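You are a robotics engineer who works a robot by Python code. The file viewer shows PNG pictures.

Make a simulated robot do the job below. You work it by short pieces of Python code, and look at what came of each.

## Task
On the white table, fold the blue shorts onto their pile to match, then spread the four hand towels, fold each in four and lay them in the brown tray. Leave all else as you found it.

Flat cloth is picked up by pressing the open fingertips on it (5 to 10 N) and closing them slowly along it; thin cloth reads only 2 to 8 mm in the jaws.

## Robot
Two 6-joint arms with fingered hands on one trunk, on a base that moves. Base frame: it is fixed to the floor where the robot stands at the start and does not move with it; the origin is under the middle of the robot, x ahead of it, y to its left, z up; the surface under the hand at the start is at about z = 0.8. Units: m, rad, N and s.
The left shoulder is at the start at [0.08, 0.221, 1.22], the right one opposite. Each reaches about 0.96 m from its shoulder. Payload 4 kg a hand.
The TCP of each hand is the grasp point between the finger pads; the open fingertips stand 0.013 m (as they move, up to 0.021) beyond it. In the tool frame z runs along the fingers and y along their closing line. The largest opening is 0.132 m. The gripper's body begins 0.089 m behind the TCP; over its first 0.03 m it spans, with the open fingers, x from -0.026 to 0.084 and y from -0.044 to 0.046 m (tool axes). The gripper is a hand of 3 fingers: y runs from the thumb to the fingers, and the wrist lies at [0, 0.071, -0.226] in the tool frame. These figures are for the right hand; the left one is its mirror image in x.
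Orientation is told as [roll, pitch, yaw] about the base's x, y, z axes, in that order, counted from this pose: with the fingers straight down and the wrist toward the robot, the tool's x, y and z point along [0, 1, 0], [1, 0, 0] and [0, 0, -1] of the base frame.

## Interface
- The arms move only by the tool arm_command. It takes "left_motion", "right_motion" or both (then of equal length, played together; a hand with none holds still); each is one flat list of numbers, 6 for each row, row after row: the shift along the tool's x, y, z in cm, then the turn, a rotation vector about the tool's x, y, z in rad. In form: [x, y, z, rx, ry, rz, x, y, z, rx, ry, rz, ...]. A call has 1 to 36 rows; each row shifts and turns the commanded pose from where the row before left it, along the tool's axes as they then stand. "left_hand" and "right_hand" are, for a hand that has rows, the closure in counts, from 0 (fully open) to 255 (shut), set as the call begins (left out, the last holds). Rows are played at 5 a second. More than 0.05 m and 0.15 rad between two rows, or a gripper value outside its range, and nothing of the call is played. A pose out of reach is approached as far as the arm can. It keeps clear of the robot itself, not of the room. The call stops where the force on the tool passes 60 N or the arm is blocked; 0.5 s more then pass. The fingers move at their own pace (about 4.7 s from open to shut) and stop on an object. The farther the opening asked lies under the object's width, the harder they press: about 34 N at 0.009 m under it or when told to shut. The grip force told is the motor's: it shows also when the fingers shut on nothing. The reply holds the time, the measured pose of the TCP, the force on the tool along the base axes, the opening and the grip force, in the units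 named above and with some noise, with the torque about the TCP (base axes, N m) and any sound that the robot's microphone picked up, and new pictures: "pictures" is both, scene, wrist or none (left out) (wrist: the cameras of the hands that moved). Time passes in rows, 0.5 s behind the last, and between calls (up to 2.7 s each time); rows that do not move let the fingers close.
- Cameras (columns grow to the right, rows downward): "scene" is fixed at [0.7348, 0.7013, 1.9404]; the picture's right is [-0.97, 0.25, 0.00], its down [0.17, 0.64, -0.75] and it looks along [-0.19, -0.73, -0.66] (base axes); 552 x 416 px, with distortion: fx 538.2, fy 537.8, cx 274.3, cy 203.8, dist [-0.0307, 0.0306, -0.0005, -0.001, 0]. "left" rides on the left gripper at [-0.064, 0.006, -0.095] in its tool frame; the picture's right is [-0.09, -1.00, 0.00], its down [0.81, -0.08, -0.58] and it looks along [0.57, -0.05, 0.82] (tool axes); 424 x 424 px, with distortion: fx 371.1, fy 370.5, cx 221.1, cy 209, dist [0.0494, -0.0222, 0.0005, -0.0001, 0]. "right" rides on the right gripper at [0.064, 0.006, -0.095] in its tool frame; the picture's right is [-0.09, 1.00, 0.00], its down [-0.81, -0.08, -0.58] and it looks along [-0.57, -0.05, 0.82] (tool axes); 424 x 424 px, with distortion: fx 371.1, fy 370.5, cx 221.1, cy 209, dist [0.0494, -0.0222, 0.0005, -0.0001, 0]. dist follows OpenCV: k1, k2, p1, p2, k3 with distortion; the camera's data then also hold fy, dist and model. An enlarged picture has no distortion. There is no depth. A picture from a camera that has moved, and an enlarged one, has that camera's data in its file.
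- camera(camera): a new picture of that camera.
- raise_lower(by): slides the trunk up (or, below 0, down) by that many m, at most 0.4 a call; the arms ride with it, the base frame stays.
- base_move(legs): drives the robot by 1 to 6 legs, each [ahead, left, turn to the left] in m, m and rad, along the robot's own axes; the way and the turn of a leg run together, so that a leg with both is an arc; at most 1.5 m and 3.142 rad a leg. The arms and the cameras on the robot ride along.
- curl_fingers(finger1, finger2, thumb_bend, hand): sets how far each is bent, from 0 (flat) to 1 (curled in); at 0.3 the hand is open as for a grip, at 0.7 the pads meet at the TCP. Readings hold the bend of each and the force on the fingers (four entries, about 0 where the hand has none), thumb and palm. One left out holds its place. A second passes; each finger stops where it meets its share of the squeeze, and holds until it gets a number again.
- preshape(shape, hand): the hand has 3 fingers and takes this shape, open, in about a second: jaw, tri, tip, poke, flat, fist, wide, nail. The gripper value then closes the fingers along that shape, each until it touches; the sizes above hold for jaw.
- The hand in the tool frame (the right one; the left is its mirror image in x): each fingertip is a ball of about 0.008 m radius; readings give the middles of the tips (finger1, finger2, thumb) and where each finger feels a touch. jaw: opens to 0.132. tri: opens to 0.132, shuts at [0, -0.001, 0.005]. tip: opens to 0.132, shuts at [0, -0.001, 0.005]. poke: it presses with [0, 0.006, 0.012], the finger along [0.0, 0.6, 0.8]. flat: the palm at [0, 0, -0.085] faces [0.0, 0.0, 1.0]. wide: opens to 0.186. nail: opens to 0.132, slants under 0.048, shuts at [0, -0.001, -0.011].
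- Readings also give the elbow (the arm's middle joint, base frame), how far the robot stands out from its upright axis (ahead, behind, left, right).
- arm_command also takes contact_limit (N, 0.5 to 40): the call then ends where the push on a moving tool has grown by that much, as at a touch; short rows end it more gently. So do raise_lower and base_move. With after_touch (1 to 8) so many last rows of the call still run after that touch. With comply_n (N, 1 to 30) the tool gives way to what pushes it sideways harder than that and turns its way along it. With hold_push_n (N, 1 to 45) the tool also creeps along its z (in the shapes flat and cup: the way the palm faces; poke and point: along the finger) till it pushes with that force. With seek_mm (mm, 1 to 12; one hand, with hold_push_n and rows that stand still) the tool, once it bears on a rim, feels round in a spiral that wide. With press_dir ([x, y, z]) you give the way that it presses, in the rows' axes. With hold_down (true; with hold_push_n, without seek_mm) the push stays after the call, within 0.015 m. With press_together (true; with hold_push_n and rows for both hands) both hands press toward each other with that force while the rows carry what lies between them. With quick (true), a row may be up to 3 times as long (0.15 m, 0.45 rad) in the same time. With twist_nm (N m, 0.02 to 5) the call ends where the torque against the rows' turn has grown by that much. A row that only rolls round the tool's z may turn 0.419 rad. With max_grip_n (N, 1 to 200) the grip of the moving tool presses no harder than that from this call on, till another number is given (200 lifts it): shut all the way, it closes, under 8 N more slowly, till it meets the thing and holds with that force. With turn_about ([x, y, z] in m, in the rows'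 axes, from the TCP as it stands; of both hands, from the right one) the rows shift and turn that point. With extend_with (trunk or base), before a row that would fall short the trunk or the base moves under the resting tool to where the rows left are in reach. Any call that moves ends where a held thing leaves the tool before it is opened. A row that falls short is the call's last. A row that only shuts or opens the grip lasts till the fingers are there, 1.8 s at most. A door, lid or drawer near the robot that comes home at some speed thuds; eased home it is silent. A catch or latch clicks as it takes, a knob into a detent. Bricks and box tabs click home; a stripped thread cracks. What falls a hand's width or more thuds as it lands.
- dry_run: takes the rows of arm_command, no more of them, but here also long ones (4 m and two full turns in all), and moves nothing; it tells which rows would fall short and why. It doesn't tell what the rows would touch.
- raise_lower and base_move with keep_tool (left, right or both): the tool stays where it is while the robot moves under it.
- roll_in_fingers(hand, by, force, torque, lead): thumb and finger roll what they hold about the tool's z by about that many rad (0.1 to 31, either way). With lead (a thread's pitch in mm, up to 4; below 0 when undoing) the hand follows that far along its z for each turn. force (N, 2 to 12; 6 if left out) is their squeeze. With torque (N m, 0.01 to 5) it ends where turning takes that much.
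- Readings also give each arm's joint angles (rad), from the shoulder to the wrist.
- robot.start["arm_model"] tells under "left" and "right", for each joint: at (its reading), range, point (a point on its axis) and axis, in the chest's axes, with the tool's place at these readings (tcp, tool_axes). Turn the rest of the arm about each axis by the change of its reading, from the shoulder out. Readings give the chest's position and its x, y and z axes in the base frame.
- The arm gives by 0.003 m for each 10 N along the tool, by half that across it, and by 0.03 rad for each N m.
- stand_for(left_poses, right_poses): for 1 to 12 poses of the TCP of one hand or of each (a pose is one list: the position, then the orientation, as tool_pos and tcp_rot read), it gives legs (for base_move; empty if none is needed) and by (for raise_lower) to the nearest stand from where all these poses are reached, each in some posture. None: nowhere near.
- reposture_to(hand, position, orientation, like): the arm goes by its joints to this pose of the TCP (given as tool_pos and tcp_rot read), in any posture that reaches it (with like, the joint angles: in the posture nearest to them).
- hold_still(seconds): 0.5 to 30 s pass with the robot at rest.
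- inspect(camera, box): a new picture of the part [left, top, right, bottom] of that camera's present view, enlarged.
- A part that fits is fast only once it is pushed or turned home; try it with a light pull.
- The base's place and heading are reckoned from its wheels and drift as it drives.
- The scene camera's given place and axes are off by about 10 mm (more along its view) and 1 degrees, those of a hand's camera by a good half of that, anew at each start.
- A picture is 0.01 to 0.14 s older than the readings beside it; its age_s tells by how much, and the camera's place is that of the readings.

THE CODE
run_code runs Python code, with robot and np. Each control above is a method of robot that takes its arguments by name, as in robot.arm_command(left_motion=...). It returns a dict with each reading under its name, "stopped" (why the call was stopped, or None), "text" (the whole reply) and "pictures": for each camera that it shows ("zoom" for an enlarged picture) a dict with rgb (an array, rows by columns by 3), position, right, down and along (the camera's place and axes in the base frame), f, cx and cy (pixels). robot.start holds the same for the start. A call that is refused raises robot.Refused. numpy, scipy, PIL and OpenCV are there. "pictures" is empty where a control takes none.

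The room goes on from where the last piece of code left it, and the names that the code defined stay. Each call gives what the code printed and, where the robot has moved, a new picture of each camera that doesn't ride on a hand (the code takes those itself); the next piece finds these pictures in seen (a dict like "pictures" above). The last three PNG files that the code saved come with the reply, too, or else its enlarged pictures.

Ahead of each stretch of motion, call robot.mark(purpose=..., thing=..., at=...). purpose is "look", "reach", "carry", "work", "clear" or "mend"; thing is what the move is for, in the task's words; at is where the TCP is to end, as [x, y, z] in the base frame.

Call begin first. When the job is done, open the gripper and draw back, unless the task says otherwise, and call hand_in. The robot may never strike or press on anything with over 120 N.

Request:
begin()

```text
The code runs in /workdir/runs/start0.
time: 0.0
left_tool_pos: [0.7128, 0.059, 0.9283]
left_tcp_rot: [-0.367, -0.953, 0.19]
left_wrist_force: [0.0, 0.0, 0.0]
left_ft_torque: [0.0, 0.0, 0.0]
left_grip_width: 0.1319
left_grasp_force: 0.0
left_shape: jaw
left_bend: [0.3, 0.3, 0.3]
left_finger forces: [0.0, 0.1, 0.1, 0.0, 0.0, 0.1]
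left_fingertips: [[-0.0126, 0.0746, 0.0046], [0.0111, 0.0743, 0.0055], [-0.0001, -0.0753, 0.0038]]
left_joint angles: [-0.216, 0.51, 0.0, 1.785, 0.185, -1.976, 0.234]
left_elbow: [0.291, 0.174, 0.912]
right_tool_pos: [0.2309, -0.2514, 1.3521]
right_tcp_rot: [-0.004, 0.009, 0.002]
right_wrist_force: [0.0, 0.0, 0.0]
right_ft_torque: [0.0, 0.0, 0.0]
right_grip_width: 0.1319
right_grasp_force: 0.1
right_shape: jaw
right_bend: [0.3, 0.3, 0.3]
right_finger forces: [0.0, 0.0, 0.0, 0.0, 0.0, 0.1]
right_fingertips: [[0.0124, 0.0739, 0.0051], [-0.0126, 0.0736, 0.0049], [-0.0001, -0.0751, 0.0042]]
right_joint angles: [0.131, 1.602, 0.0, 2.11, 0.093, 1.871, -0.072]
right_elbow: [0.45, -0.27, 1.27]
trunk travel left (down, up): [-0.473, 0.367]
robot x, y, heading: [-0.0001, 0.0027, -0.001]
stands out: [0.77, 0.29, 0.31, 0.33]
chest position: [0.0037, -0.0006, 1.2201]
chest axes: [[1.0, 0.0, -0.003], [0.0, 1.0, 0.0005], [0.003, -0.0005, 1.0]]
at 0 s; pictures: scene
```

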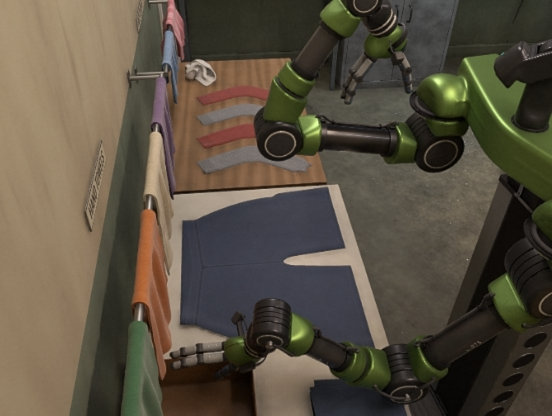

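```python
from PIL import Image
import cv2, json
print(robot.start.keys())
print(robot.start['arm_model'])
def save(p,name,scale=1):
    im=Image.fromarray(np.asarray(p['rgb']).astype(np.uint8))
    if scale!=1: im=im.resize((int(im.width*scale),int(im.height*scale)),Image.LANCZOS)
    im.save(name)
P={}
for c in ['scene','left','right']:
    r=robot.camera(camera=c)
    p=r['pictures'][c]; P[c]=p
    print(c,{k:v for k,v in p.items() if k!='rgb'})
    save(p,c+'.png',2)
```

```text
dict_keys(['stopped', 'text', 'time', 'left_tool_pos', 'left_tcp_rot', 'left_wrist_force', 'left_ft_torque', 'left_grip_width', 'left_grasp_force', 'left_shape', 'left_bend', 'left_finger forces', 'left_fingertips', 'left_joint angles', 'left_elbow', 'right_tool_pos', 'right_tcp_rot', 'right_wrist_force', 'right_ft_torque', 'right_grip_width', 'right_grasp_force', 'right_shape', 'right_bend', 'right_finger forces', 'right_fingertips', 'right_joint angles', 'right_elbow', 'trunk travel left (down, up)', 'robot x, y, heading', 'stands out', 'chest position', 'chest axes', 'pictures', 'arm_model'])
{'left': {'at': [-0.21607, 0.51016, 0.0, 1.78512, 0.18483, -1.97554, 0.2337], 'range': [[-1.8675, 1.8675], [-1.15192, 2.16421], [0.0, 0.0], [0.03491, 2.56563], [-2.86234, 2.86234], [-2.00713, 2.00713], [-3.00197, 3.00197]], 'point': [[0.076, 0.2215, 0.1039], [0.0763, 0.2215, 0.0003], [0.1303, 0.2096, -0.0977], [0.2885, 0.1749, -0.3078], [0.3929, 0.152, -0.2633], [0.5626, 0.1148, -0.1086], [0.581, 0.0986, -0.1742]], 'axis': [[-0.003, 0.0005, 1.0], [-0.2144, -0.9768, -0.0001], [0.0, 0.0, 0.0], [-0.2144, -0.9768, -0.0001], [-0.7294, 0.1602, -0.6651], [-0.3301, -0.934, 0.137], [-0.2637, 0.2306, 0.9367]], 'slides': [False, False, False, False, False, False, False], 'tcp': [0.7072, 0.0599, -0.2875], 'tool_axes':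 [[0.1111, 0.9718, -0.208], [0.5645, 0.1105, 0.818], [0.8179, -0.2083, -0.5363]]}, 'right': {'at': [0.1309, 1.60274, 0.0, 2.11045, 0.09285, 1.87029, -0.07138], 'range': [[-1.8675, 1.8675], [-1.15192, 2.16421], [0.0, 0.0], [0.03491, 2.56563], [-2.86234, 2.86234], [-2.00713, 2.00713], [-3.00197, 3.00197]], 'point': [[0.076, -0.2202, 0.1041], [0.0763, -0.2202, 0.0005], [0.1878, -0.2349, 0.0044], [0.4465, -0.269, 0.0515], [0.4191, -0.2653, 0.164], [0.2938, -0.2488, 0.3592], [0.2487, -0.2491, 0.3057]], 'axis': [[0.003, -0.0005, -1.0], [-0.1306, -0.9914, 0.0001], [0.0, 0.0, 0.0], [-0.1306, -0.9914, 0.0001], [-0.5389, 0.0711, 0.8393], [-0.0528, -0.9973, 0.0505], [-0.6442, -0.0047, -0.7648]], 'slides': [False, False, False, False, False, False, False], 'tcp': [0.2227, -0.25, 0.1337], 'tool_axes': [[-0.0018, 1.0, -0.0046], [1.0, 0.0018, -0.0019], [-0.0019, -0.0046, -1.0]]}}
scene {'position': array([0.7348, 0.7013, 1.9404]), 'right': array([-0.968 ,  0.2508,  0.    ]), 'down': array([ 0.1661,  0.6412, -0.7492]), 'along': array([-0.1879, -0.7253, -0.6623]), 'f': 538.2, 'cx': 274.3, 'cy': 203.8, 'fy': 537.8, 'dist': array([-0.0307,  0.0306, -0.0005, -0.001 ,  0.    ]), 'model': 'radial', 'age_s': 0.075}
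left {'position': array([0.6332, 0.0182, 0.9969]), 'right': array([-0.5773, -0.199 , -0.7919]), 'down': array([-0.4225,  0.9027,  0.0812]), 'along': array([ 0.6988,  0.3814, -0.6052]), 'f': 371.1, 'cx': 221.1, 'cy': 209.0, 'fy': 370.5, 'dist': array([ 0.0494, -0.0222,  0.0005, -0.0001,  0.    ]), 'model': 'radial', 'age_s': 0.097}
right {'position': array([ 0.2371, -0.1867,  1.4467]), 'right': array([ 0.9958, -0.0904, -0.0079]), 'down': array([-0.0693, -0.8131,  0.578 ]), 'along': array([-0.0586, -0.575 , -0.816 ]), 'f': 371.1, 'cx': 221.1, 'cy': 209.0, 'fy': 370.5, 'dist': array([ 0.0494, -0.0222,  0.0005, -0.0001,  0.    ]), 'model': 'radial', 'age_s': 0.081}
at 0 s; pictures: scene.png, left.png, right.png
```

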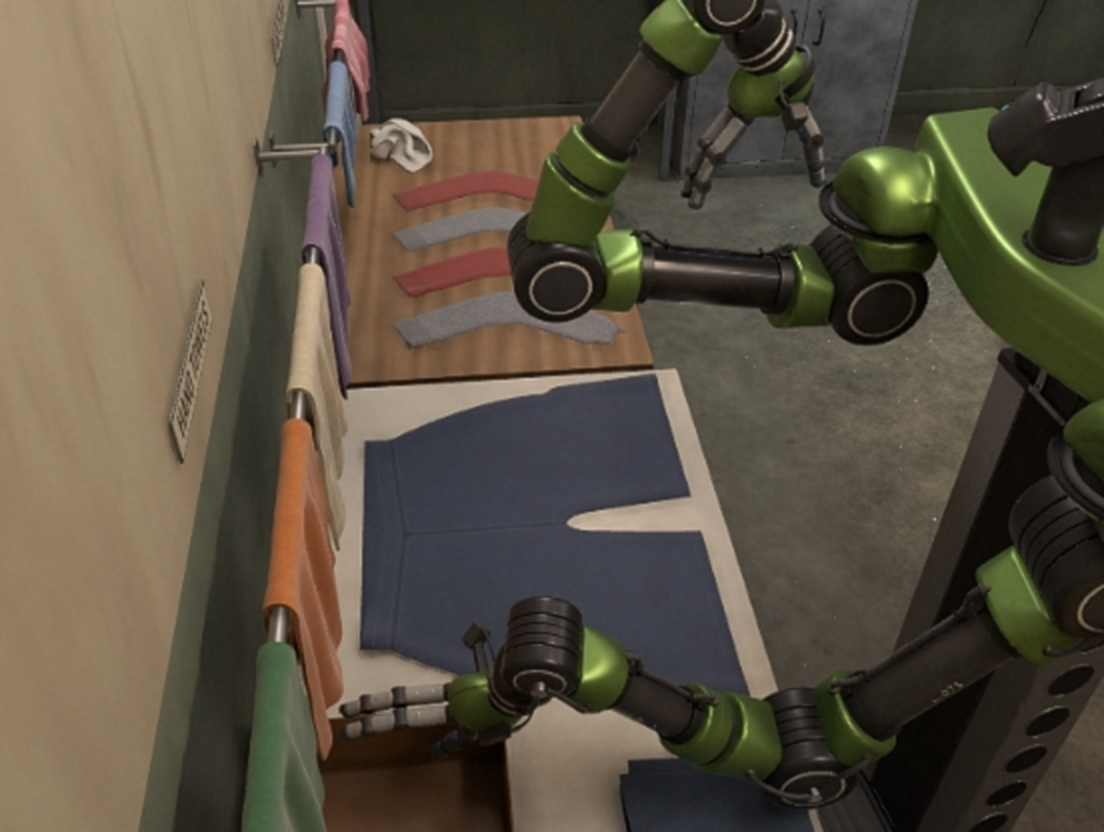

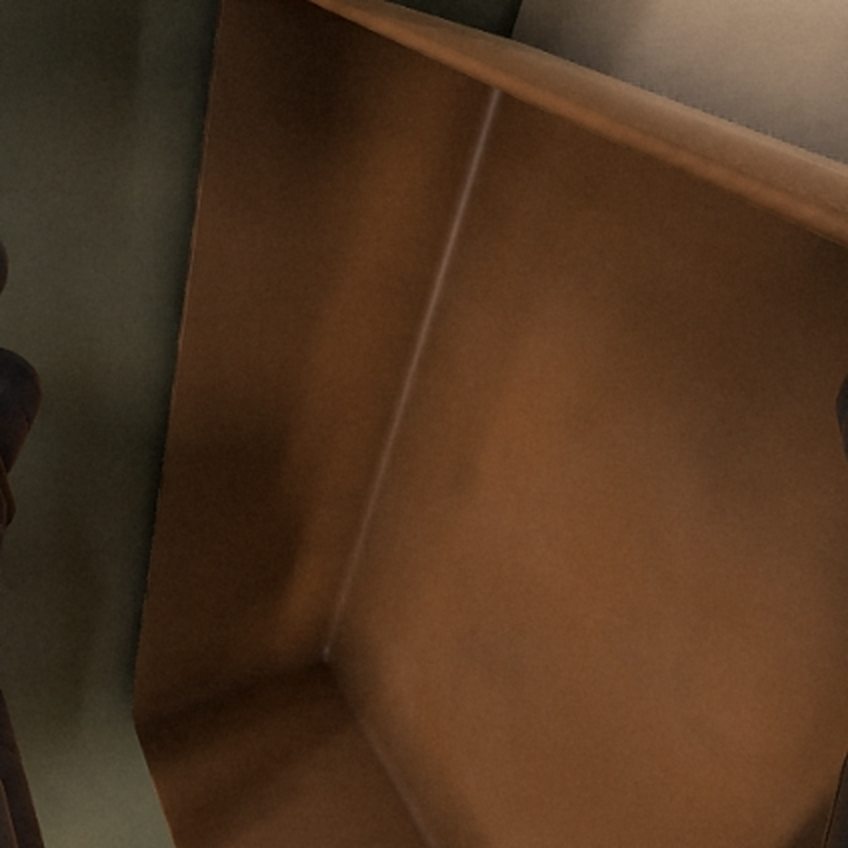

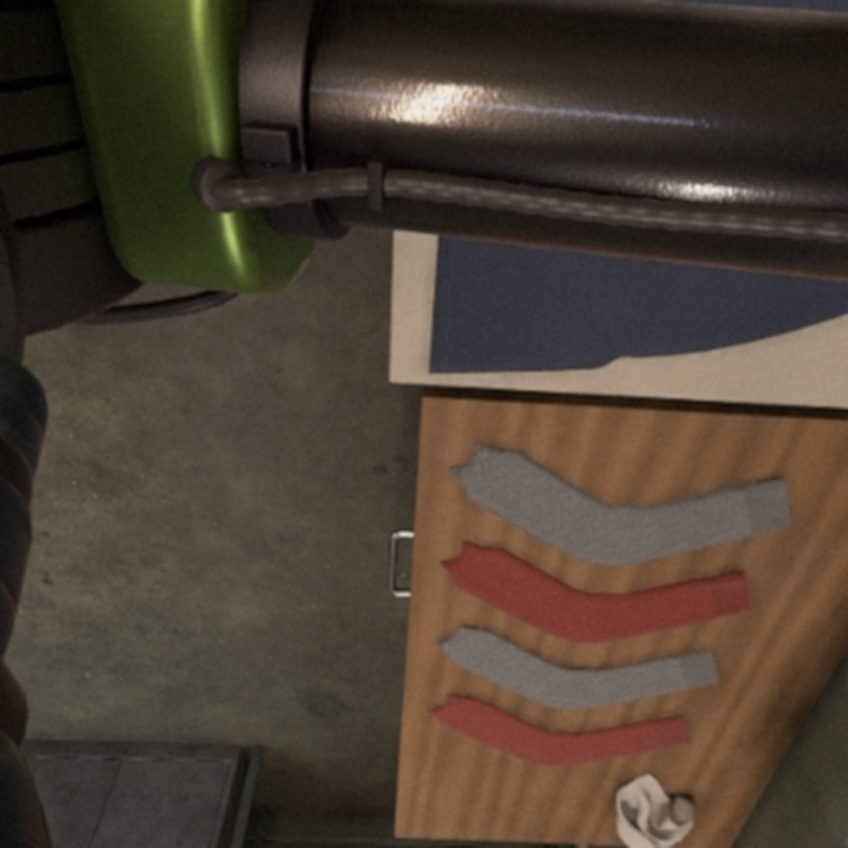

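```python
def zoom(cam,box,name):
    r=robot.inspect(camera=cam,box=box)
    p=r['pictures']['zoom']
    save(p,name)
    return p
z1=zoom('scene',[60,130,170,240],'z1.png')
z2=zoom('scene',[110,0,220,110],'z2.png')
z3=zoom('scene',[250,300,450,416],'z3.png')
print(z1['rgb'].shape,{k:v for k,v in z1.items() if k!='rgb'})
```

```text
(417, 552, 3) {'position': array([0.7348, 0.7013, 1.9404]), 'right': array([-0.968 ,  0.2508,  0.    ]), 'down': array([ 0.1661,  0.6412, -0.7492]), 'along': array([-0.1879, -0.7253, -0.6623]), 'f': 2031.7, 'cx': 878.8, 'cy': 279.6, 'age_s': 0.075}
at 0 s; pictures: z1.png, z2.png, z3.png
```

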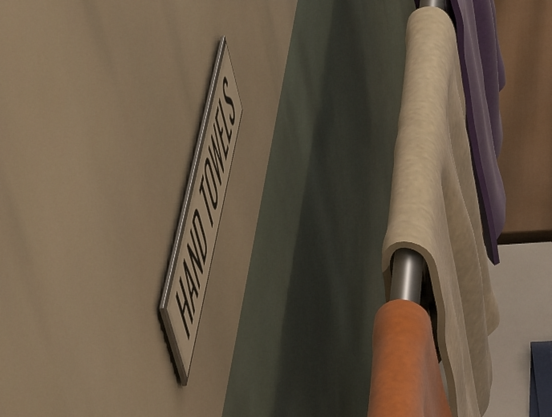

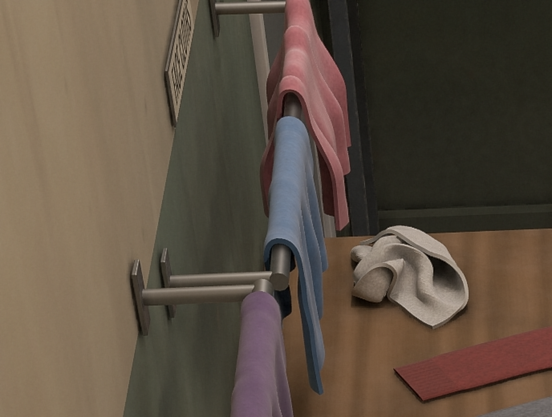

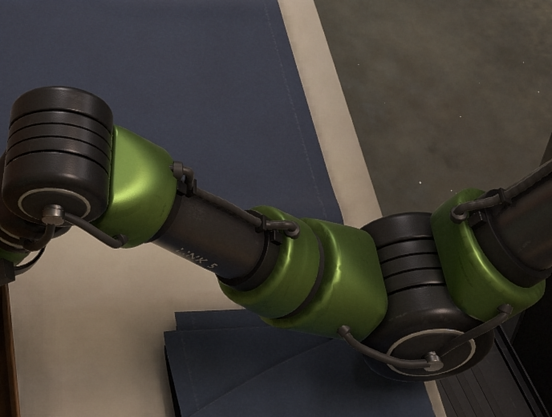

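```python
from scipy.spatial.transform import Rotation as Rot
def cam_R(p): return np.array([p['right'],p['down'],p['along']],float)
def Kof(p): return np.array([[p['f'],0,p['cx']],[0,p.get('fy',p['f']),p['cy']],[0,0,1]],float)
def Dof(p): return np.array(p.get('dist',np.zeros(5)),float)
def ray(p,u,v):
    n=cv2.undistortPoints(np.array([[[u,v]]],float),Kof(p),Dof(p))[0,0]
    d=cam_R(p).T@np.array([n[0],n[1],1.]); return d/np.linalg.norm(d)
def onz(p,u,v,z):
    d=ray(p,u,v); o=np.array(p['position'],float); return o+d*(z-o[2])/d[2]
def onx(p,u,v,x):
    d=ray(p,u,v); o=np.array(p['position'],float); return o+d*(x-o[0])/d[0]
def proj(p,X):
    X=np.atleast_2d(np.array(X,float)); c=(X-np.array(p['position']))@cam_R(p).T
    x=c[:,0]/c[:,2]; y=c[:,1]/c[:,2]; k1,k2,p1,p2,k3=Dof(p); r2=x*x+y*y
    s=1+k1*r2+k2*r2*r2+k3*r2**3
    xd=x*s+2*p1*x*y+p2*(r2+2*x*x); yd=y*s+p1*(r2+2*y*y)+2*p2*x*y
    K=Kof(p); uv=np.stack([K[0,0]*xd+K[0,2],K[1,1]*yd+K[1,2]],1)
    uv[(c[:,2]<=0.01)|(r2>1.3)]=-1e4
    return uv
def tri(obs):
    A=np.zeros((3,3)); b=np.zeros(3)
    for p,u,v in obs:
        d=ray(p,u,v); M=np.eye(3)-np.outer(d,d); A+=M; b+=M@np.array(p['position'])
    X=np.linalg.solve(A,b)
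    return X,[np.round(proj(p,X)[0]-[u,v],1) for p,u,v in obs]
def topview(p,z,xr=(0.2,1.0),yr=(-0.8,0.5),res=0.00125,name=None,grid=0.1):
    # picture: up = +x, left = +y
    xs=np.arange(xr[1],xr[0],-res); ys=np.arange(yr[1],yr[0],-res)
    Y,X=np.meshgrid(ys,xs); pts=np.stack([X.ravel(),Y.ravel(),np.full(X.size,z)],1)
    uv=proj(p,pts).astype(np.float32)
    im=cv2.remap(np.asarray(p['rgb']).astype(np.uint8),uv[:,0].reshape(X.shape),uv[:,1].reshape(X.shape),cv2.INTER_CUBIC)
    im=np.ascontiguousarray(im)
    if grid:
        ov=im.copy()
        for x in np.arange(np.ceil(xr[0]/grid-1e-6)*grid,xr[1]+1e-6,grid):
            r=int(round((xr[1]-x)/res)); cv2.line(ov,(0,r),(im.shape[1],r),(255,255,0),1); cv2.putText(im,'%.2f'%x,(2,r-2),0,0.4,(255,255,0),1);cv2.putText(ov,'%.2f'%x,(2,r-2),0,0.4,(255,255,0),1)
        for y in np.arange(np.ceil(yr[0]/grid-1e-6)*grid,yr[1]+1e-6,grid):
            c=int(round((yr[1]-y)/res)); cv2.line(ov,(c,0),(c,im.shape[0]),(255,255,0),1); cv2.putText(im,'%.2f'%y,(c+2,12),0,0.4,(255,255,0),1);cv2.putText(ov,'%.2f'%y,(c+2,12),0,0.4,(255,255,0),1)
        im=cv2.addWeighted(im,0.72,ov,0.28,0)
    if name: Image.fromarray(im).save(name)
    return im
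S0=P['scene']; R0=P['right']
# common points
for nm,a,b in [('table corner',(677/2,369/2),(390/2,381/2)),('short hem corner',(655/2,376/2),(431/2,373/2)),('grey sock cuff',(394/2,326/2),(790/2,524/2)),('grey sock cuff2',(411/2,347/2),(785/2,478/2))]:
    print(nm,tri([(S0,*a),(R0,*b)]))
topview(S0,0.8,name='top.png')
topview(R0,0.8,name='top2.png')
```

```text
table corner (array([ 0.14537148, -0.63168524,  0.75114176]), [array([3.9, 1.5]), array([5.7, 3.4])])
short hem corner (array([ 0.18975417, -0.62585826,  0.74910621]), [array([3.3, 1.6]), array([4.7, 3.2])])
grey sock cuff (array([ 0.61270739, -0.88543146,  0.74868088]), [array([0.6, 1.1]), array([1. , 1.7])])
grey sock cuff2 (array([ 0.59225964, -0.80458608,  0.7553146 ]), [array([1. , 1.7]), array([1.6, 2.6])])
at 0 s; pictures: top.png, top2.png
```

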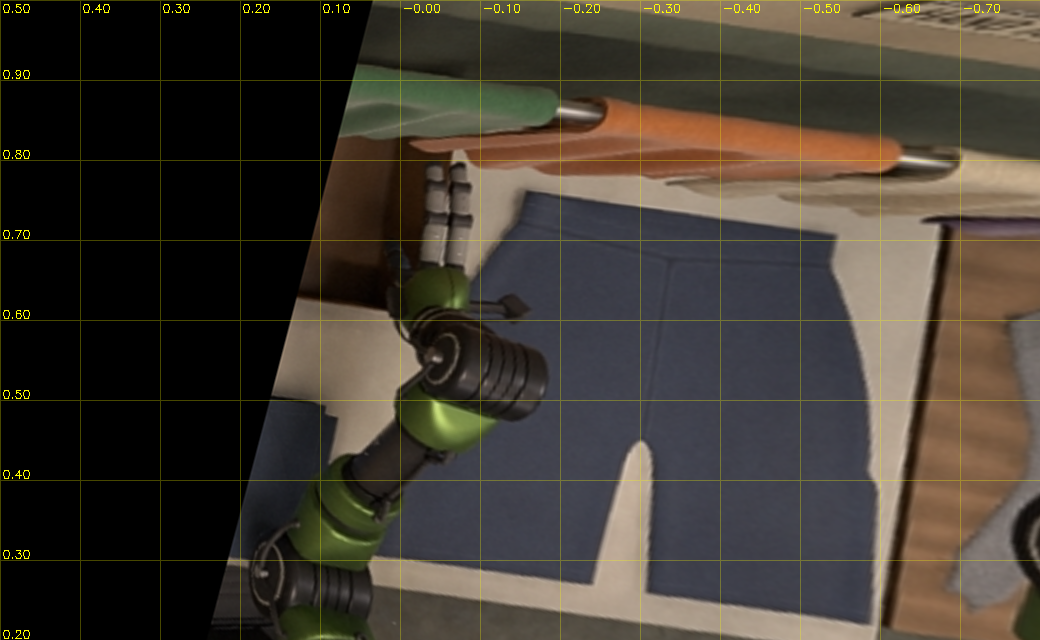

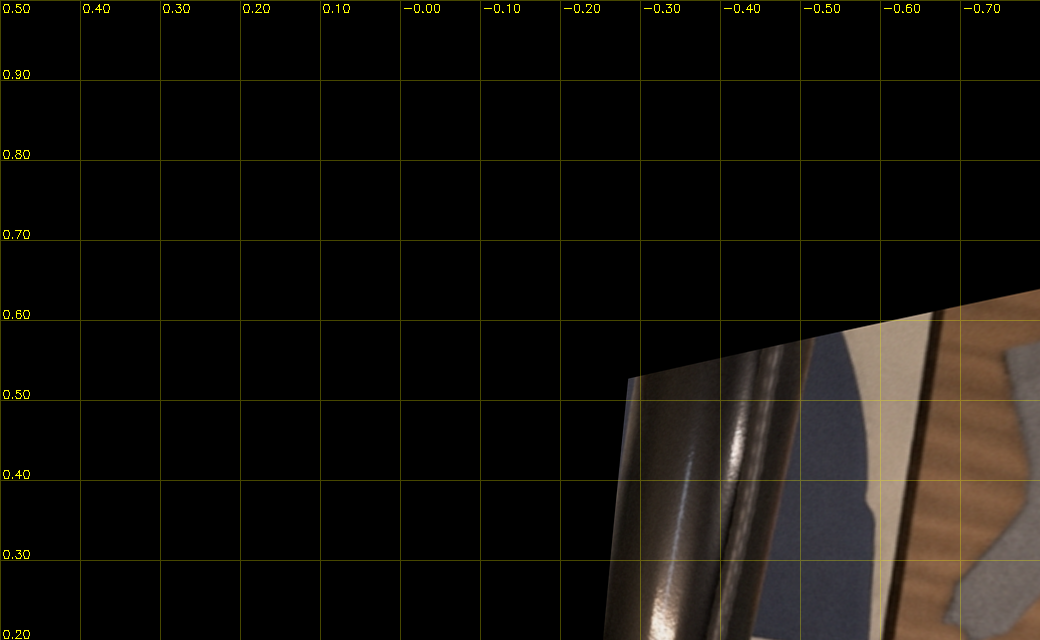

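```python
from scipy.optimize import least_squares
AM=robot.start['arm_model']
R00=np.array([[0,1,0],[1,0,0],[0,0,-1]],float).T   # columns = tool axes
def rpy2R(r): return Rot.from_euler('xyz',r).as_matrix()@R00
def R2rpy(R): return Rot.from_matrix(R@R00.T).as_euler('xyz')
ST=dict(robot.start)
def upd(r):
    for k,v in r.items():
        if k not in('pictures','text'): ST[k]=v
    return r
def pose(h): return np.array(ST[h+'_tool_pos'],float), rpy2R(ST[h+'_tcp_rot'])
def chest(): return np.array(ST['chest position'],float), np.array(ST['chest axes'],float).T
def rod(a,t):
    K=np.array([[0,-a[2],a[1]],[a[2],0,-a[0]],[-a[1],a[0],0]]); return np.eye(3)+np.sin(t)*K+(1-np.cos(t))*K@K
def orth(M):
    U,_,Vt=np.linalg.svd(M); return U@Vt
MOD={}
for h in AM:
    m=AM[h]; ax=np.array(m['axis'],float); n=np.linalg.norm(ax,axis=1); ax[n>0]/=n[n>0,None]
    MOD[h]=dict(at=np.array(m['at']),pt=np.array(m['point']),ax=ax,rng=np.array(m['range']),tcp=np.array(m['tcp']),R=orth(np.array(m['tool_axes']).T))
def fk(h,q,ch=None,pts=False):
    m=MOD[h]; R=np.eye(3); t=np.zeros(3); J=[];A=[]
    cp,cR=ch if ch is not None else chest()
    for i in range(7):
        J.append(cp+cR@(R@m['pt'][i]+t)); A.append(cR@R@m['ax'][i])
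        if i==2: continue
        Ri=rod(m['ax'][i],q[i]-m['at'][i]); ti=m['pt'][i]-Ri@m['pt'][i]
        t=R@ti+t; R=R@Ri
    p=cp+cR@(R@m['tcp']+t); Rt=cR@R@m['R']
    return (p,Rt,np.array(J),np.array(A)) if pts else (p,Rt)
IDX=[0,1,3,4,5,6]
def ik(h,p,R,q0=None,ch=None,it=80):
    m=MOD[h]; q=np.array(q0 if q0 is not None else ST[h+'_joint angles'],float)
    for k in range(it):
        pp,RR,J,A=fk(h,q,ch,True)
        e=np.r_[p-pp,0.3*Rot.from_matrix(R@RR.T).as_rotvec()]
        if np.linalg.norm(e)<2e-4: break
        Jm=np.array([np.r_[np.cross(A[i],pp-J[i]),0.3*A[i]] for i in IDX]).T
        dq=Jm.T@np.linalg.solve(Jm@Jm.T+1e-4*np.eye(6),e)
        s=np.abs(dq).max()
        if s>0.3: dq*=0.3/s
        q[IDX]+=dq; q=np.clip(q,m['rng'][:,0],m['rng'][:,1])
    return q,np.linalg.norm(e)
def margin(h,q):
    r=MOD[h]['rng']; return np.min(np.minimum(q-r[:,0],r[:,1]-q)[IDX])
def ik_all(h,p,R,ch=None,n=30,seed=0):
    rs=np.random.RandomState(seed); r=MOD[h]['rng']; out=[]
    for k in range(n):
        q,e=ik(h,p,R,rs.uniform(r[:,0],r[:,1]),ch)
        if e<1e-3 and not any(np.abs(q-o).max()<0.05 for o in out): out.append(q)
    return out
np.set_printoptions(precision=3,suppress=True,linewidth=160)
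for h in ['left','right']:
    p,R,J,A=fk(h,np.array(ST[h+'_joint angles']),pts=True); print(h,p,pose(h)[0],R2rpy(R),ST[h+'_tcp_rot']); print(J); print('in tool',(J-p)@R); print(A@R)
for h,p in [('left',[0.45,0.1,0.8]),('left',[0.7,-0.1,0.8]),('right',[0.3,-0.55,0.8]),('right',[0.68,-0.5,0.8])]:
    print(h,p); 
    for q in ik_all(h,np.array(p),rpy2R([0,0,0])): print('   ',q)
```

```text
left [0.71 0.06 0.93] [0.713 0.059 0.928] [-0.368 -0.954  0.192] [-0.367, -0.953, 0.19]
[[0.08  0.221 1.324]
 [0.08  0.221 1.22 ]
 [0.134 0.209 1.122]
 [0.291 0.174 0.911]
 [0.396 0.152 0.956]
 [0.566 0.114 1.11 ]
 [0.584 0.098 1.044]]
in tool [[ 0.006 -0.019 -0.76 ]
 [ 0.027 -0.103 -0.704]
 [ 0.042 -0.154 -0.605]
 [ 0.07  -0.24  -0.355]
 [ 0.05  -0.147 -0.289]
 [ 0.     0.071 -0.226]
 [ 0.     0.026 -0.172]]
[[-0.208  0.816 -0.54 ]
 [-0.973 -0.229  0.028]
 [ 0.     0.     0.   ]
 [-0.973 -0.229  0.028]
 [ 0.213 -0.938 -0.273]
 [-0.973 -0.178 -0.149]
 [-0.     0.643 -0.766]]
right [ 0.227 -0.251  1.353] [ 0.231 -0.251  1.352] [-0.004  0.005  0.002] [-0.004, 0.009, 0.002]
[[ 0.08  -0.221  1.324]
 [ 0.08  -0.221  1.22 ]
 [ 0.192 -0.236  1.224]
 [ 0.45  -0.27   1.27 ]
 [ 0.423 -0.266  1.382]
 [ 0.299 -0.25   1.578]
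 [ 0.254 -0.25   1.525]]
in tool [[ 0.03  -0.147  0.03 ]
 [ 0.031 -0.146  0.133]
 [ 0.016 -0.035  0.129]
 [-0.019  0.224  0.082]
 [-0.016  0.196 -0.031]
 [ 0.     0.071 -0.226]
 [ 0.     0.026 -0.172]]
[[ 0.004  0.005  1.   ]
 [-0.991 -0.133  0.004]
 [ 0.     0.     0.   ]
 [-0.991 -0.133  0.004]
 [ 0.069 -0.54  -0.839]
 [-0.997 -0.055 -0.046]
 [-0.    -0.643  0.766]]
left [0.45, 0.1, 0.8]
left [0.7, -0.1, 0.8]
right [0.3, -0.55, 0.8]
right [0.68, -0.5, 0.8]
at 0 s; pictures: none, as the robot has not moved
```

```python
import time
t=time.time()
cp,cR=chest()
for dz in [0,0.2,0.35]:
    ch=(cp+[0,0,dz],cR)
    print('dz',dz)
    for p in [[0.3,0.2,0.79],[0.5,0.2,0.79],[0.7,0.2,0.79],[0.5,-0.1,0.79]]:
        s=''
        for yaw in np.arange(-180,180,30):
            sol=ik_all('left',np.array(p),rpy2R([0,0,np.radians(yaw)]),ch,n=6)
            s+=' %d:%s'%(yaw,('%.1f'%max(margin('left',q) for q in sol)) if sol else '-')
        print(p,s)
print(time.time()-t)
```

```text
dz 0
[0.3, 0.2, 0.79]  -180:- -150:- -120:0.0 -90:- -60:- -30:- 0:- 30:- 60:- 90:- 120:0.0 150:-
[0.5, 0.2, 0.79]  -180:- -150:0.4 -120:0.2 -90:- -60:- -30:- 0:- 30:- 60:- 90:- 120:0.2 150:0.3
[0.7, 0.2, 0.79]  -180:- -150:0.4 -120:0.4 -90:0.2 -60:- -30:- 0:- 30:- 60:- 90:0.2 120:0.5 150:0.4
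[0.5, -0.1, 0.79]  -180:0.5 -150:0.2 -120:- -90:- -60:- -30:- 0:- 30:- 60:0.1 90:0.4 120:0.2 150:-
dz 0.2
[0.3, 0.2, 0.79]  -180:0.1 -150:0.5 -120:0.5 -90:0.2 -60:- -30:- 0:- 30:- 60:0.0 90:0.3 120:0.5 150:0.5
[0.5, 0.2, 0.79]  -180:- -150:0.7 -120:0.6 -90:0.3 -60:0.0 -30:- 0:- 30:- 60:0.1 90:0.4 120:0.7 150:0.5
[0.7, 0.2, 0.79]  -180:- -150:0.7 -120:0.4 -90:- -60:- -30:- 0:- 30:- 60:- 90:- 120:0.5 150:0.6
[0.5, -0.1, 0.79]  -180:0.8 -150:0.7 -120:0.4 -90:0.2 -60:- -30:- 0:0.2 30:0.3 60:0.5 90:0.8 120:0.4 150:0.1
dz 0.35
[0.3, 0.2, 0.79]  -180:0.2 -150:0.7 -120:0.8 -90:0.4 -60:0.2 -30:0.2 0:0.2 30:0.2 60:0.4 90:0.6 120:0.8 150:0.7
[0.5, 0.2, 0.79]  -180:- -150:1.0 -120:0.9 -90:0.4 -60:0.2 -30:- 0:- 30:- 60:0.3 90:0.7 120:0.9 150:0.9
[0.7, 0.2, 0.79]  -180:- -150:- -120:- -90:- -60:- -30:- 0:- 30:- 60:- 90:- 120:- 150:-
[0.5, -0.1, 0.79]  -180:- -150:- -120:- -90:- -60:- -30:- 0:- 30:- 60:- 90:- 120:- 150:0.3
23.809860467910767
at 0 s; pictures: none, as the robot has not moved
```

```python
ch=(cp+[0,0,0.2],cR)
for h,pl in [('left',[[0.55,0.2,1.15],[0.3,-0.02,0.79],[0.7,-0.15,0.79],[0.7,-0.5,0.79],[0.25,-0.55,0.79]]),('right',[[0.3,-0.02,0.79],[0.7,-0.15,0.79],[0.7,-0.5,0.79],[0.25,-0.55,0.79]])]:
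    for p in pl:
        print(h,p)
        for yaw in [-150,-100,-60,60,80,120,170]:
            sol=ik_all(h,np.array(p),rpy2R([0,0,np.radians(yaw)]),ch,n=8)
            if sol: print('   ',yaw,[list(np.round(q[IDX],2)) for q in sol].__str__().replace('np.float64','').replace('(','').replace(')',''))
```

```text
left [0.55, 0.2, 1.15]
    -150 [[-0.14, 0.47, 2.13, 2.7, 1.97, 0.35], [-0.14, 0.47, 2.13, -0.44, -1.97, -2.79]]
left [0.3, -0.02, 0.79]
    -150 [[-1.05, -0.17, 1.76, 2.44, 1.59, 1.55], [-1.05, -0.17, 1.76, -0.7, -1.59, -1.59]]
    60 [[-0.61, -0.18, 1.78, -2.45, 1.53, -1.49], [-0.61, -0.18, 1.78, 0.7, -1.53, 1.66]]
    80 [[-0.64, -0.25, 1.83, -2.5, 1.3, -1.2], [-0.64, -0.25, 1.83, 0.64, -1.3, 1.95]]
    120 [[-0.77, -0.33, 1.9, 0.22, -0.91, 2.79]]
    170 [[-0.99, -0.28, 1.87, 2.6, 1.12, 0.94], [-0.99, -0.28, 1.87, -0.55, -1.12, -2.2]]
left [0.7, -0.15, 0.79]
left [0.7, -0.5, 0.79]
left [0.25, -0.55, 0.79]
right [0.3, -0.02, 0.79]
    -150 [[-0.81, -0.4, 1.95, -0.23, -0.89, -2.77]]
    -100 [[-0.56, -0.36, 1.92, -2.58, 1.12, -0.97], [-0.56, -0.36, 1.92, 0.56, -1.12, 2.18]]
    -60 [[-0.5, -0.24, 1.83, -2.44, 1.6, -1.58], [-0.5, -0.24, 1.83, 0.7, -1.6, 1.57]]
    120 [[-0.96, -0.16, 1.76, 2.49, 1.87, 1.89], [-0.96, -0.16, 1.76, -0.66, -1.87, -1.25]]
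    170 [[-0.96, -0.32, 1.89, 2.49, 1.3, 1.22], [-0.96, -0.32, 1.89, -0.65, -1.3, -1.92]]
right [0.7, -0.15, 0.79]
    -150 [[-0.06, 0.57, 0.79, -2.72, 0.76, -0.68], [-0.06, 0.57, 0.79, 0.43, -0.76, 2.46]]
    170 [[-0.15, 0.55, 0.82, 2.83, 0.72, 0.49], [-0.15, 0.55, 0.82, -0.31, -0.72, -2.65]]
right [0.7, -0.5, 0.79]
right [0.25, -0.55, 0.79]
    -150 [[1.28, -0.0, 1.6, -2.45, 1.74, -1.74], [1.28, -0.0, 1.6, 0.69, -1.74, 1.41]]
    60 [[0.92, -0.12, 1.72, 2.49, 1.34, 1.24], [0.92, -0.12, 1.72, -0.65, -1.35, -1.9]]
    80 [[0.96, -0.17, 1.77, 2.61, 1.12, 0.9], [0.96, -0.17, 1.77, -0.53, -1.12, -2.24]]
    170 [[1.26, -0.13, 1.73, -2.51, 1.29, -1.17], [1.26, -0.13, 1.73, 0.63, -1.29, 1.97]]
at 0 s; pictures: none, as the robot has not moved
```

```python
z1=zoom('scene',[350,250,552,416],'z1.png')
z2=zoom('scene',[100,280,290,416],'z2.png')
z3=zoom('scene',[160,170,400,350],'z3.png')
```

```text
at 0 s; pictures: z1.png, z2.png, z3.png
```

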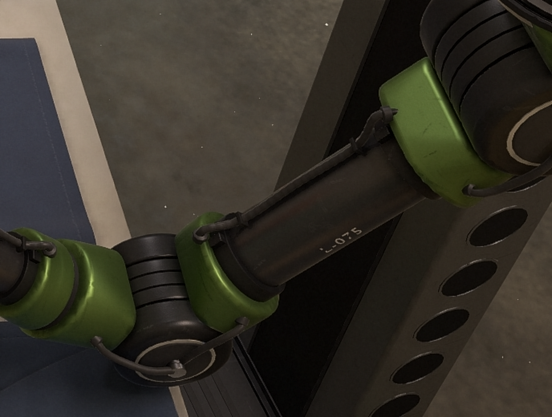

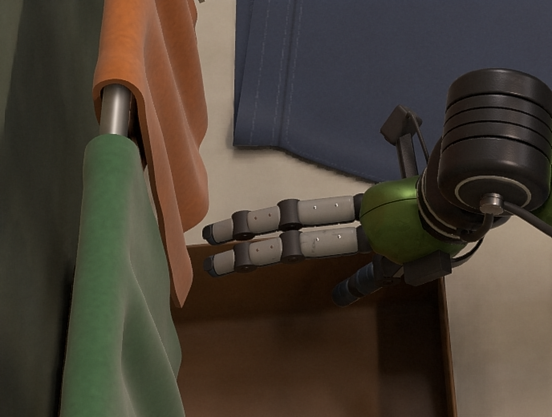

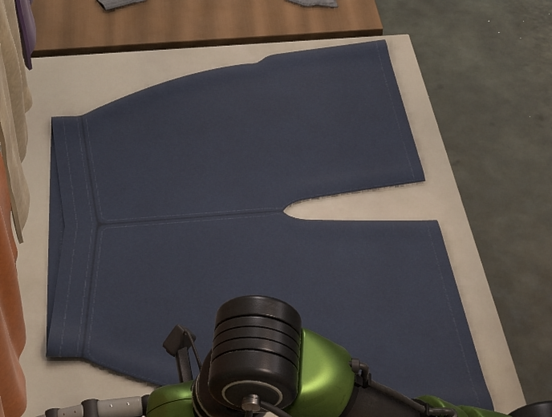

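```python
def tips(h):
    p,R=pose(h); return p+np.array(ST[h+'_fingertips'])@R.T
print(tips('left'),proj(z2,tips('left')))
print(tips('right'),proj(S0,tips('right'))*2)
for z in [0.76,0.78,0.8]:
    a=onz(S0,677/2,369/2,z); b=onz(S0,778/2,690/2,z); c=onz(S0,350/2,389/2,z)
    print(z,'scene front edge',a,b,np.degrees(np.arctan2(*(b-a)[:2])),'right edge',c,np.degrees(np.arctan2((c-a)[1],(c-a)[0])))
    a=onz(R0,390/2,381/2,z); b=onz(R0,393/2,232/2,z); c=onz(R0,846/2,408/2,z)
    print(z,'right cam',a,b,c,np.degrees(np.arctan2((c-a)[1],(c-a)[0])),'cab back',onz(R0,846/2,652/2,z),onz(R0,735/2,846/2,z))
```

```text
[[0.758 0.054 0.989]
 [0.761 0.077 0.984]
 [0.673 0.05  0.865]] [[244.184 223.093]
 [244.723 256.269]
 [371.346 286.341]]
[[ 0.305 -0.239  1.346]
 [ 0.304 -0.264  1.347]
 [ 0.156 -0.252  1.349]] [[716.262 194.792]
 [708.169 183.155]
 [837.757 170.32 ]]
0.76 scene front edge [ 0.16  -0.633  0.76 ] [0.252 0.011 0.76 ] 8.167958891309674 right edge [ 0.713 -0.721  0.76 ] -9.066161981386548
0.76 right cam [ 0.135 -0.616  0.76 ] [ 0.161 -0.448  0.76 ] [ 0.633 -0.695  0.76 ] -8.96952181333394 cab back [ 0.723 -1.126  0.76 ] [ 0.639 -1.683  0.76 ]
0.78 scene front edge [ 0.17  -0.611  0.78 ] [0.261 0.023 0.78 ] 8.167958891309675 right edge [ 0.713 -0.697  0.78 ] -9.066161981386536
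0.78 right cam [ 0.138 -0.604  0.78 ] [ 0.163 -0.44   0.78 ] [ 0.622 -0.68   0.78 ] -8.96952181333393 cab back [ 0.709 -1.098  0.78 ] [ 0.627 -1.639  0.78 ]
0.8 scene front edge [ 0.179 -0.588  0.8  ] [0.269 0.035 0.8  ] 8.16795889130968 right edge [ 0.714 -0.673  0.8  ] -9.066161981386522
0.8 right cam [ 0.141 -0.591  0.8  ] [ 0.165 -0.433  0.8  ] [ 0.61  -0.665  0.8  ] -8.96952181333394 cab back [ 0.695 -1.071  0.8  ] [ 0.616 -1.596  0.8  ]
at 0 s; pictures: none, as the robot has not moved
```

```python
def zoom2(cam,box,name,marks=None):
    r=robot.inspect(camera=cam,box=box); p=r['pictures']['zoom']
    im=np.ascontiguousarray(np.asarray(p['rgb']).astype(np.uint8))
    im=cv2.resize(im,None,fx=2,fy=2,interpolation=cv2.INTER_CUBIC)
    im=(255*(im/255.)**0.7).astype(np.uint8)
    if marks is not None:
        pc=fixs(p) if cam=='scene' else p
        for X,uv in zip(marks,proj(pc,marks)):
            rad=0.008*p['f']/np.linalg.norm(X-pc['position'])*2
            cv2.circle(im,(int(uv[0]*2+0.5),int(uv[1]*2+0.5)),int(rad),(255,0,0),1)
    Image.fromarray(im).save(name); return p
SC=np.zeros(6)
def fixs(p,x=None):
    x=SC if x is None else x
    q=dict(p); Rr=Rot.from_rotvec(x[:3]).as_matrix()
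    q['position']=np.array(p['position'])+x[3:]
    for k in('right','down','along'): q[k]=Rr@np.array(p[k])
    return q
za=zoom2('scene',[160,335,240,395],'z1.png',tips('left'))
zb=zoom2('scene',[330,50,430,125],'z2.png',tips('right'))
TL0=tips('left');TR0=tips('right')
```

```text
at 0 s; pictures: z1.png, z2.png
```

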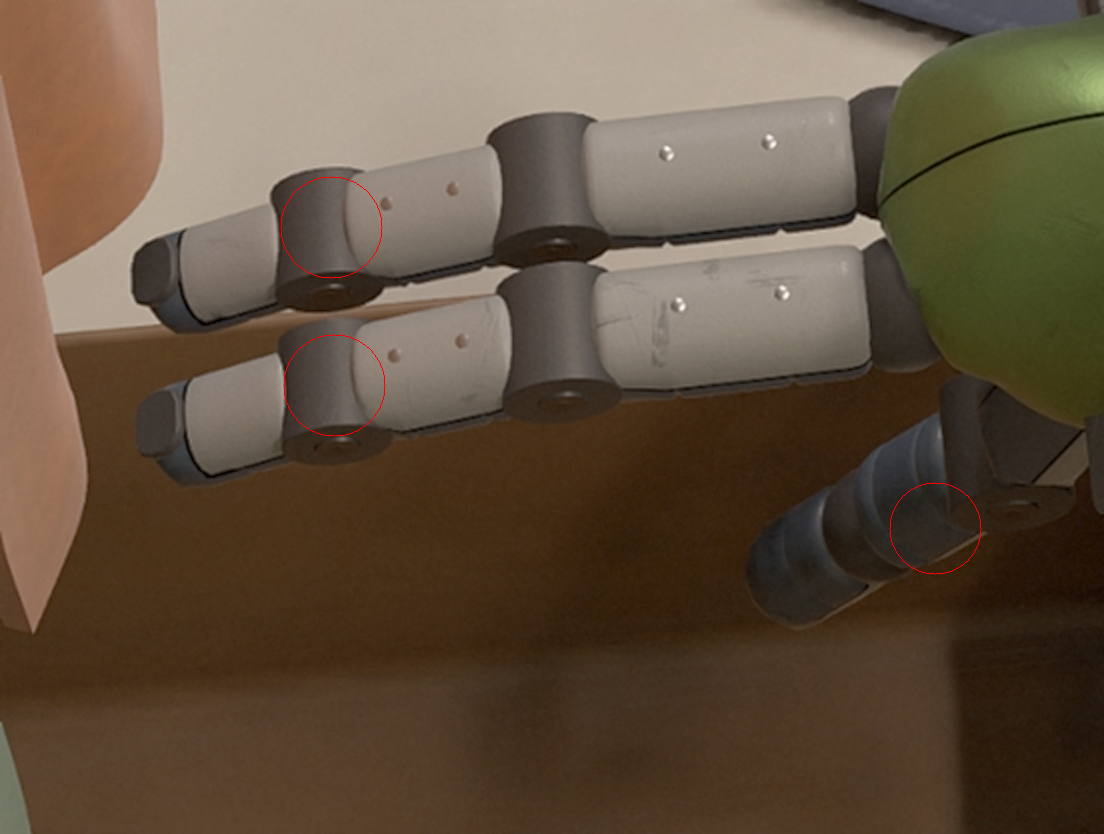

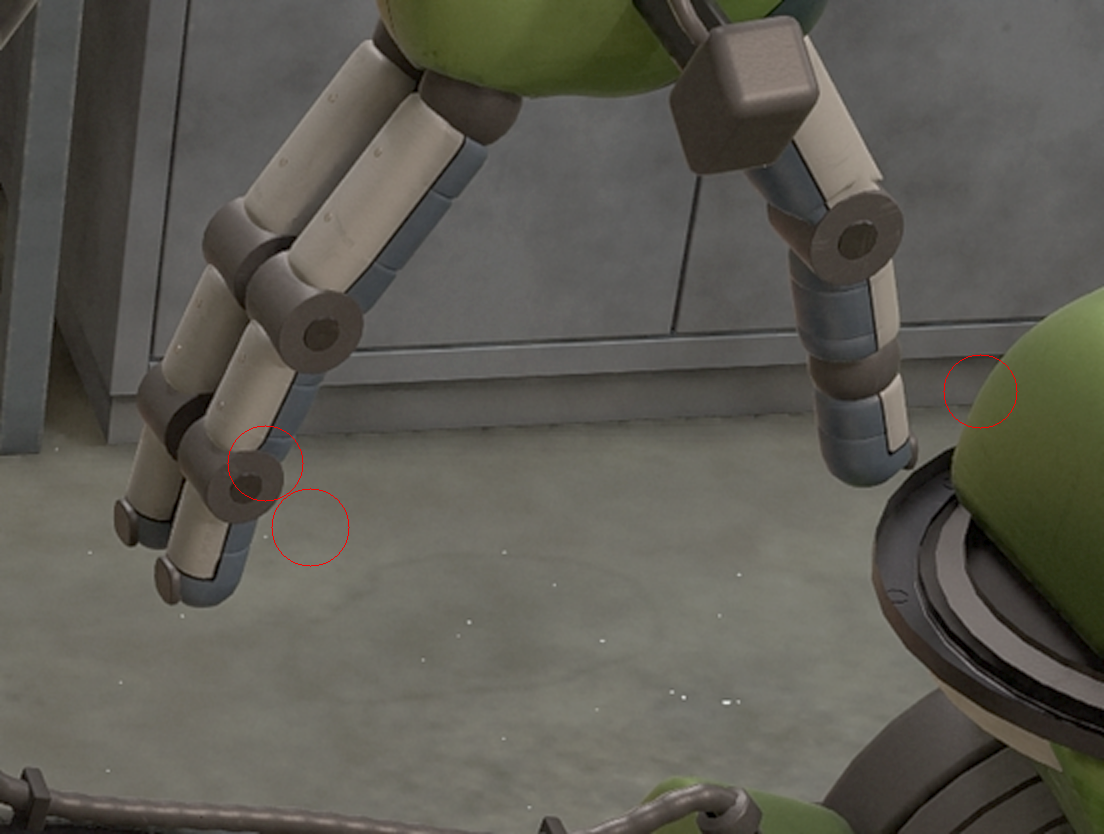

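```python
CAL=[(za,TL0[0],(195/2,281/2)),(za,TL0[1],(200/2,435/2)),(za,TL0[2],(797/2,575/2)),
     (zb,TR0[0],(203/2,570/2)),(zb,TR0[1],(160/2,512/2)),(zb,TR0[2],(860/2,448/2))]
def calib():
    global SC
    def res(x):
        r=[]
        for p,X,uv in CAL: r+=list((proj(fixs(p,x),X)[0]-uv)/p['f']/0.0015)
        return np.r_[r,x[:3]/0.017,x[3:]/0.01]
    s=least_squares(res,np.zeros(6)); SC=s.x; print(SC,np.round(s.fun,1))
calib()
S0c=fixs(S0)
for nm,a,b in [('table corner',(677/2,369/2),(390/2,381/2)),('short hem corner',(655/2,376/2),(431/2,373/2)),('grey sock cuff',(394/2,326/2),(790/2,524/2)),('grey sock cuff2',(411/2,347/2),(785/2,478/2))]:
    print(nm,tri([(S0c,*a),(R0,*b)]))
for z in [0.78,0.8]:
    a=onz(S0c,677/2,369/2,z); b=onz(S0c,778/2,690/2,z); c=onz(S0c,350/2,389/2,z)
    print(z,'scene front edge',a,b,np.degrees(np.arctan2(*(b-a)[:2])),'right edge',c,np.degrees(np.arctan2((c-a)[1],(c-a)[0])))
topview(S0c,0.8,xr=(0.1,0.9),name='top.png')
```

```text
[-0.002  0.014 -0.012  0.     0.002  0.003] [-0.  -0.3 -0.3  0.1  0.3  0.2 -0.2  0.6 -0.3 -0.   0.5 -0.5 -0.1  0.8 -0.7  0.   0.2  0.3]
table corner (array([ 0.144, -0.588,  0.807]), [array([0.5, 0.2]), array([0.8, 0.5])])
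short hem corner (array([ 0.186, -0.583,  0.805]), [array([0.3, 0.1]), array([0.4, 0.3])])
grey sock cuff (array([ 0.584, -0.832,  0.8  ]), [array([0.3, 0.6]), array([0.5, 0.9])])
grey sock cuff2 (array([ 0.565, -0.758,  0.804]), [array([0.5, 0.9]), array([0.9, 1.4])])
0.78 scene front edge [ 0.131 -0.621  0.78 ] [0.232 0.021 0.78 ] 8.927270913702534 right edge [ 0.68  -0.706  0.78 ] -8.837232735926454
0.8 scene front edge [ 0.141 -0.598  0.8  ] [0.241 0.033 0.8  ] 8.927270913702534 right edge [ 0.681 -0.682  0.8  ] -8.837232735926444
at 0 s; pictures: top.png
```

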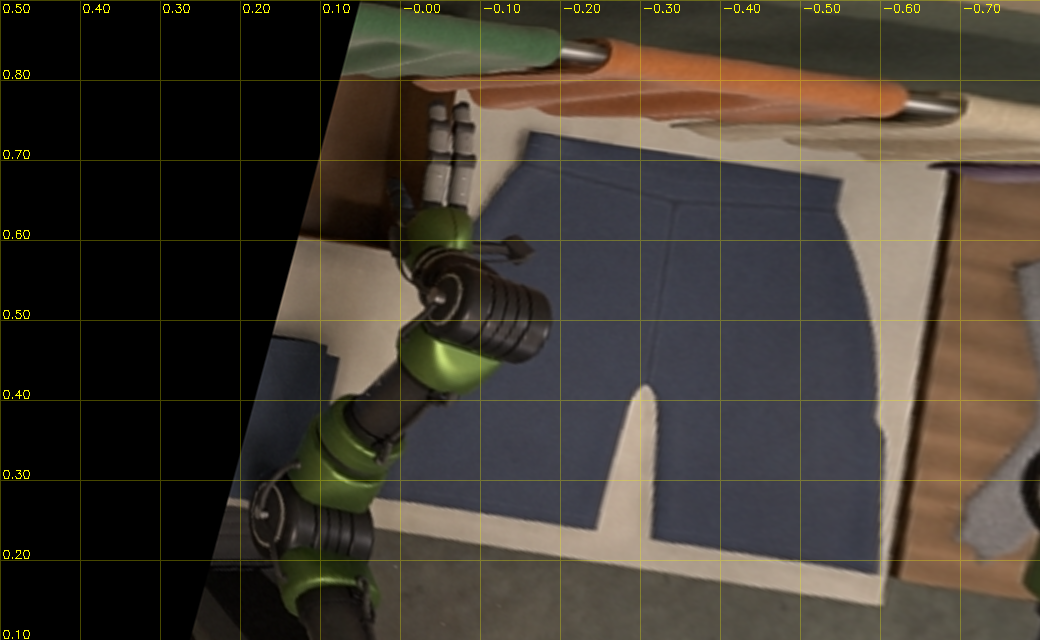

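```python
TA=np.radians(-8.9); RT=Rot.from_euler('z',TA).as_matrix()
def T2B(p): return np.array(p,float)@RT.T
def B2T(p): return np.array(p,float)@RT
def tcam(p):
    q=dict(p)
    for k in('position','right','down','along'): q[k]=B2T(p[k])
    return q
S0t=tcam(S0c); R0t=tcam(R0)
w=onx(S0t,258/2,153/2,0.853); print('plate',w,'rail end',onz(S0t,332/2,148/2,w[2]))
for uv in [(280,625),(298,403),(311,255)]: print('rail',onz(S0t,uv[0]/2,uv[1]/2,w[2]))
for nm,uv in [('orange low left',(326,758)),('beige low left',(338,548)),('purple low left',(346,397))]: print(nm,[onx(S0t,uv[0]/2,uv[1]/2,x) for x in(0.76,0.77,0.78)])
def Ry(yaw,tilt=0,lean=0):
    # table-frame yaw (deg); tilt about tool y, lean about tool x
    return rpy2R([0,0,np.radians(yaw)+TA])@Rot.from_euler('yx',[tilt,lean],degrees=True).as_matrix()
def rows_from(poses,start):
    p,R=start; out=[]
    for p2,R2 in poses:
        out+=list(R.T@(p2-p)*100)+list(Rot.from_matrix(R.T@R2).as_rotvec()); p,R=p2,R2
    return [float(x) for x in out]
def chk(h,poses,ch=None,q0=None,verbose=True):
    q=np.array(ST[h+'_joint angles'] if q0 is None else q0,float); worst=9;emax=0;dq=0;zel=9
    for p,R in poses:
        q2,e=ik(h,p,R,q,ch); dq=max(dq,np.abs(q2-q).max()); q=q2; worst=min(worst,margin(h,q)); emax=max(emax,e)
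        zel=min(zel,fk(h,q,ch,True)[2][3][2])
    if verbose: print(h,'rows',len(poses),'err %.4f margin %.2f maxdq %.2f elbowz %.2f'%(emax,worst,dq,zel),'q',q[IDX])
    return q,emax,worst
qr0=np.array(ST['right_joint angles']); ql0=np.array(ST['left_joint angles'])
for h,p,yaw in [('left',[0.5,0.3,0.98],125),('left',[0.5,0.3,0.98],140),('right',[0.55,-0.25,0.98],-125),('right',[0.55,-0.25,0.98],-140)]:
    print(h,p,yaw,ik_all(h,T2B(p),Ry(yaw),n=12))
```

```text
plate [ 0.853 -0.54   1.245] rail end [ 0.755 -0.546  1.245]
rail [0.763 0.258 1.245]
rail [ 0.766 -0.015  1.245]
rail [ 0.768 -0.282  1.245]
orange low left [array([0.76 , 0.223, 0.989]), array([0.77 , 0.182, 0.923]), array([0.78 , 0.141, 0.856])]
beige low left [array([ 0.76 , -0.064,  0.975]), array([ 0.77 , -0.125,  0.907]), array([ 0.78 , -0.186,  0.839])]
purple low left [array([ 0.76 , -0.349,  0.968]), array([ 0.77, -0.43,  0.9 ]), array([ 0.78 , -0.511,  0.831])]
left [0.5, 0.3, 0.98] 125 []
left [0.5, 0.3, 0.98] 140 []
right [0.55, -0.25, 0.98] -125 []
right [0.55, -0.25, 0.98] -140 []
at 0 s; pictures: none, as the robot has not moved
```

```python
def jpath(h,q1,n,q0=None,ch=None):
    q0=np.array(ST[h+'_joint angles'] if q0 is None else q0,float)
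    s=np.linspace(0,1,n+1)[1:]; s=0.5*s+0.5*(0.5-0.5*np.cos(np.pi*s))
    return [fk(h,q0+(q1-q0)*a,ch) for a in s]
def lim(rows):
    a=np.array(rows).reshape(-1,6); return np.linalg.norm(a[:,:3],axis=1).max(),np.linalg.norm(a[:,3:],axis=1).max()
for h,p,yaw,tilt in [('left',[0.50,0.28,1.0],110,-35),('left',[0.50,0.28,0.96],100,-35),('right',[0.55,-0.25,0.96],-120,25),('right',[0.52,-0.25,0.96],-110,30)]:
    R=Ry(yaw,tilt); print(h,p,yaw,'tool z',B2T(R[:,2]),ik_all(h,T2B(p),R,n=12))
```

```text
left [0.5, 0.28, 1.0] 110 tool z [ 0.539  0.196 -0.819] [array([ 0.072,  0.337,  0.   ,  2.439, -2.449,  1.985, -1.126]), array([ 0.072,  0.337,  0.   ,  2.439,  0.693, -1.985,  2.016])]
left [0.5, 0.28, 0.96] 100 tool z [ 0.565  0.1   -0.819] [array([ 0.142,  0.246,  0.   ,  2.38 , -2.301,  1.95 , -1.319]), array([ 0.142,  0.247,  0.   ,  2.38 ,  0.84 , -1.95 ,  1.823])]
right [0.55, -0.25, 0.96] -120 tool z [ 0.366 -0.211 -0.906] [array([ 0.335,  0.289,  0.   ,  2.409, -2.569,  1.987, -0.956]), array([ 0.335,  0.29 ,  0.   ,  2.41 ,  0.573, -1.987,  2.186])]
right [0.52, -0.25, 0.96] -110 tool z [ 0.47  -0.171 -0.866] [array([ 0.41 ,  0.195,  0.   ,  2.52 , -2.413,  2.006, -1.109]), array([ 0.41 ,  0.195,  0.   ,  2.52 ,  0.729, -2.006,  2.033])]
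at 0 s; pictures: none, as the robot has not moved
```

```python
def seed(h,p,R,ch):
    sh=ch[0]+ch[1]@MOD[h]['pt'][1]; d=p-sh; az=np.arctan2(d[1],d[0]); hd=np.arctan2(ch[1][1,0],ch[1][0,0])
    y=R2rpy(R); yaw=np.arctan2(R[1,1],R[0,1]); rel=(yaw-az+np.pi)%(2*np.pi)-np.pi
    s=1 if rel>0 else -1
    j1=(az-hd)*(1 if h=='left' else -1)
    m=1 if h=='left' else -1
    return np.array([j1,0.1,0,1.6,0.5*s*m,-1.2,2.1*s*m])
def ikA(h,p,R,ch): return ik(h,p,R,seed(h,p,R,ch),ch)
for dz in [0.1,0.15,0.2,0.25]:
    ch=(cp+[0,0,dz],cR)
    for z in [0.815,1.0]:
        s='dz %.2f z %.2f '%(dz,z)
        for yaw in [70,90,120,150]:
            ok=[]
            for r in np.arange(0.1,0.9,0.025):
                q,e=ikA('left',np.array([0.08+r,0.221,z]),rpy2R([0,0,np.radians(yaw)]),ch)
                if e<1e-3 and margin('left',q)>0.03: ok.append(r)
            s+=' | %d: %s'%(yaw,'%.2f-%.2f'%(min(ok),max(ok)) if ok else '---------')
        print(s)
```

```text
dz 0.10 z 0.81  | 70: 0.57-0.62 | 90: 0.40-0.65 | 120: 0.10-0.67 | 150: 0.12-0.72
dz 0.10 z 1.00  | 70: --------- | 90: 0.65-0.70 | 120: 0.50-0.72 | 150: 0.35-0.77
dz 0.15 z 0.81  | 70: 0.50-0.60 | 90: 0.12-0.62 | 120: 0.10-0.67 | 150: 0.10-0.70
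dz 0.15 z 1.00  | 70: 0.67-0.67 | 90: 0.60-0.70 | 120: 0.40-0.72 | 150: 0.32-0.75
dz 0.20 z 0.81  | 70: 0.37-0.57 | 90: 0.10-0.60 | 120: 0.10-0.62 | 150: 0.10-0.65
dz 0.20 z 1.00  | 70: 0.65-0.65 | 90: 0.55-0.67 | 120: 0.25-0.72 | 150: 0.27-0.75
dz 0.25 z 0.81  | 70: 0.10-0.55 | 90: 0.10-0.57 | 120: 0.10-0.60 | 150: 0.10-0.62
dz 0.25 z 1.00  | 70: 0.60-0.65 | 90: 0.47-0.67 | 120: 0.17-0.70 | 150: 0.22-0.72
at 0 s; pictures: none, as the robot has not moved
```

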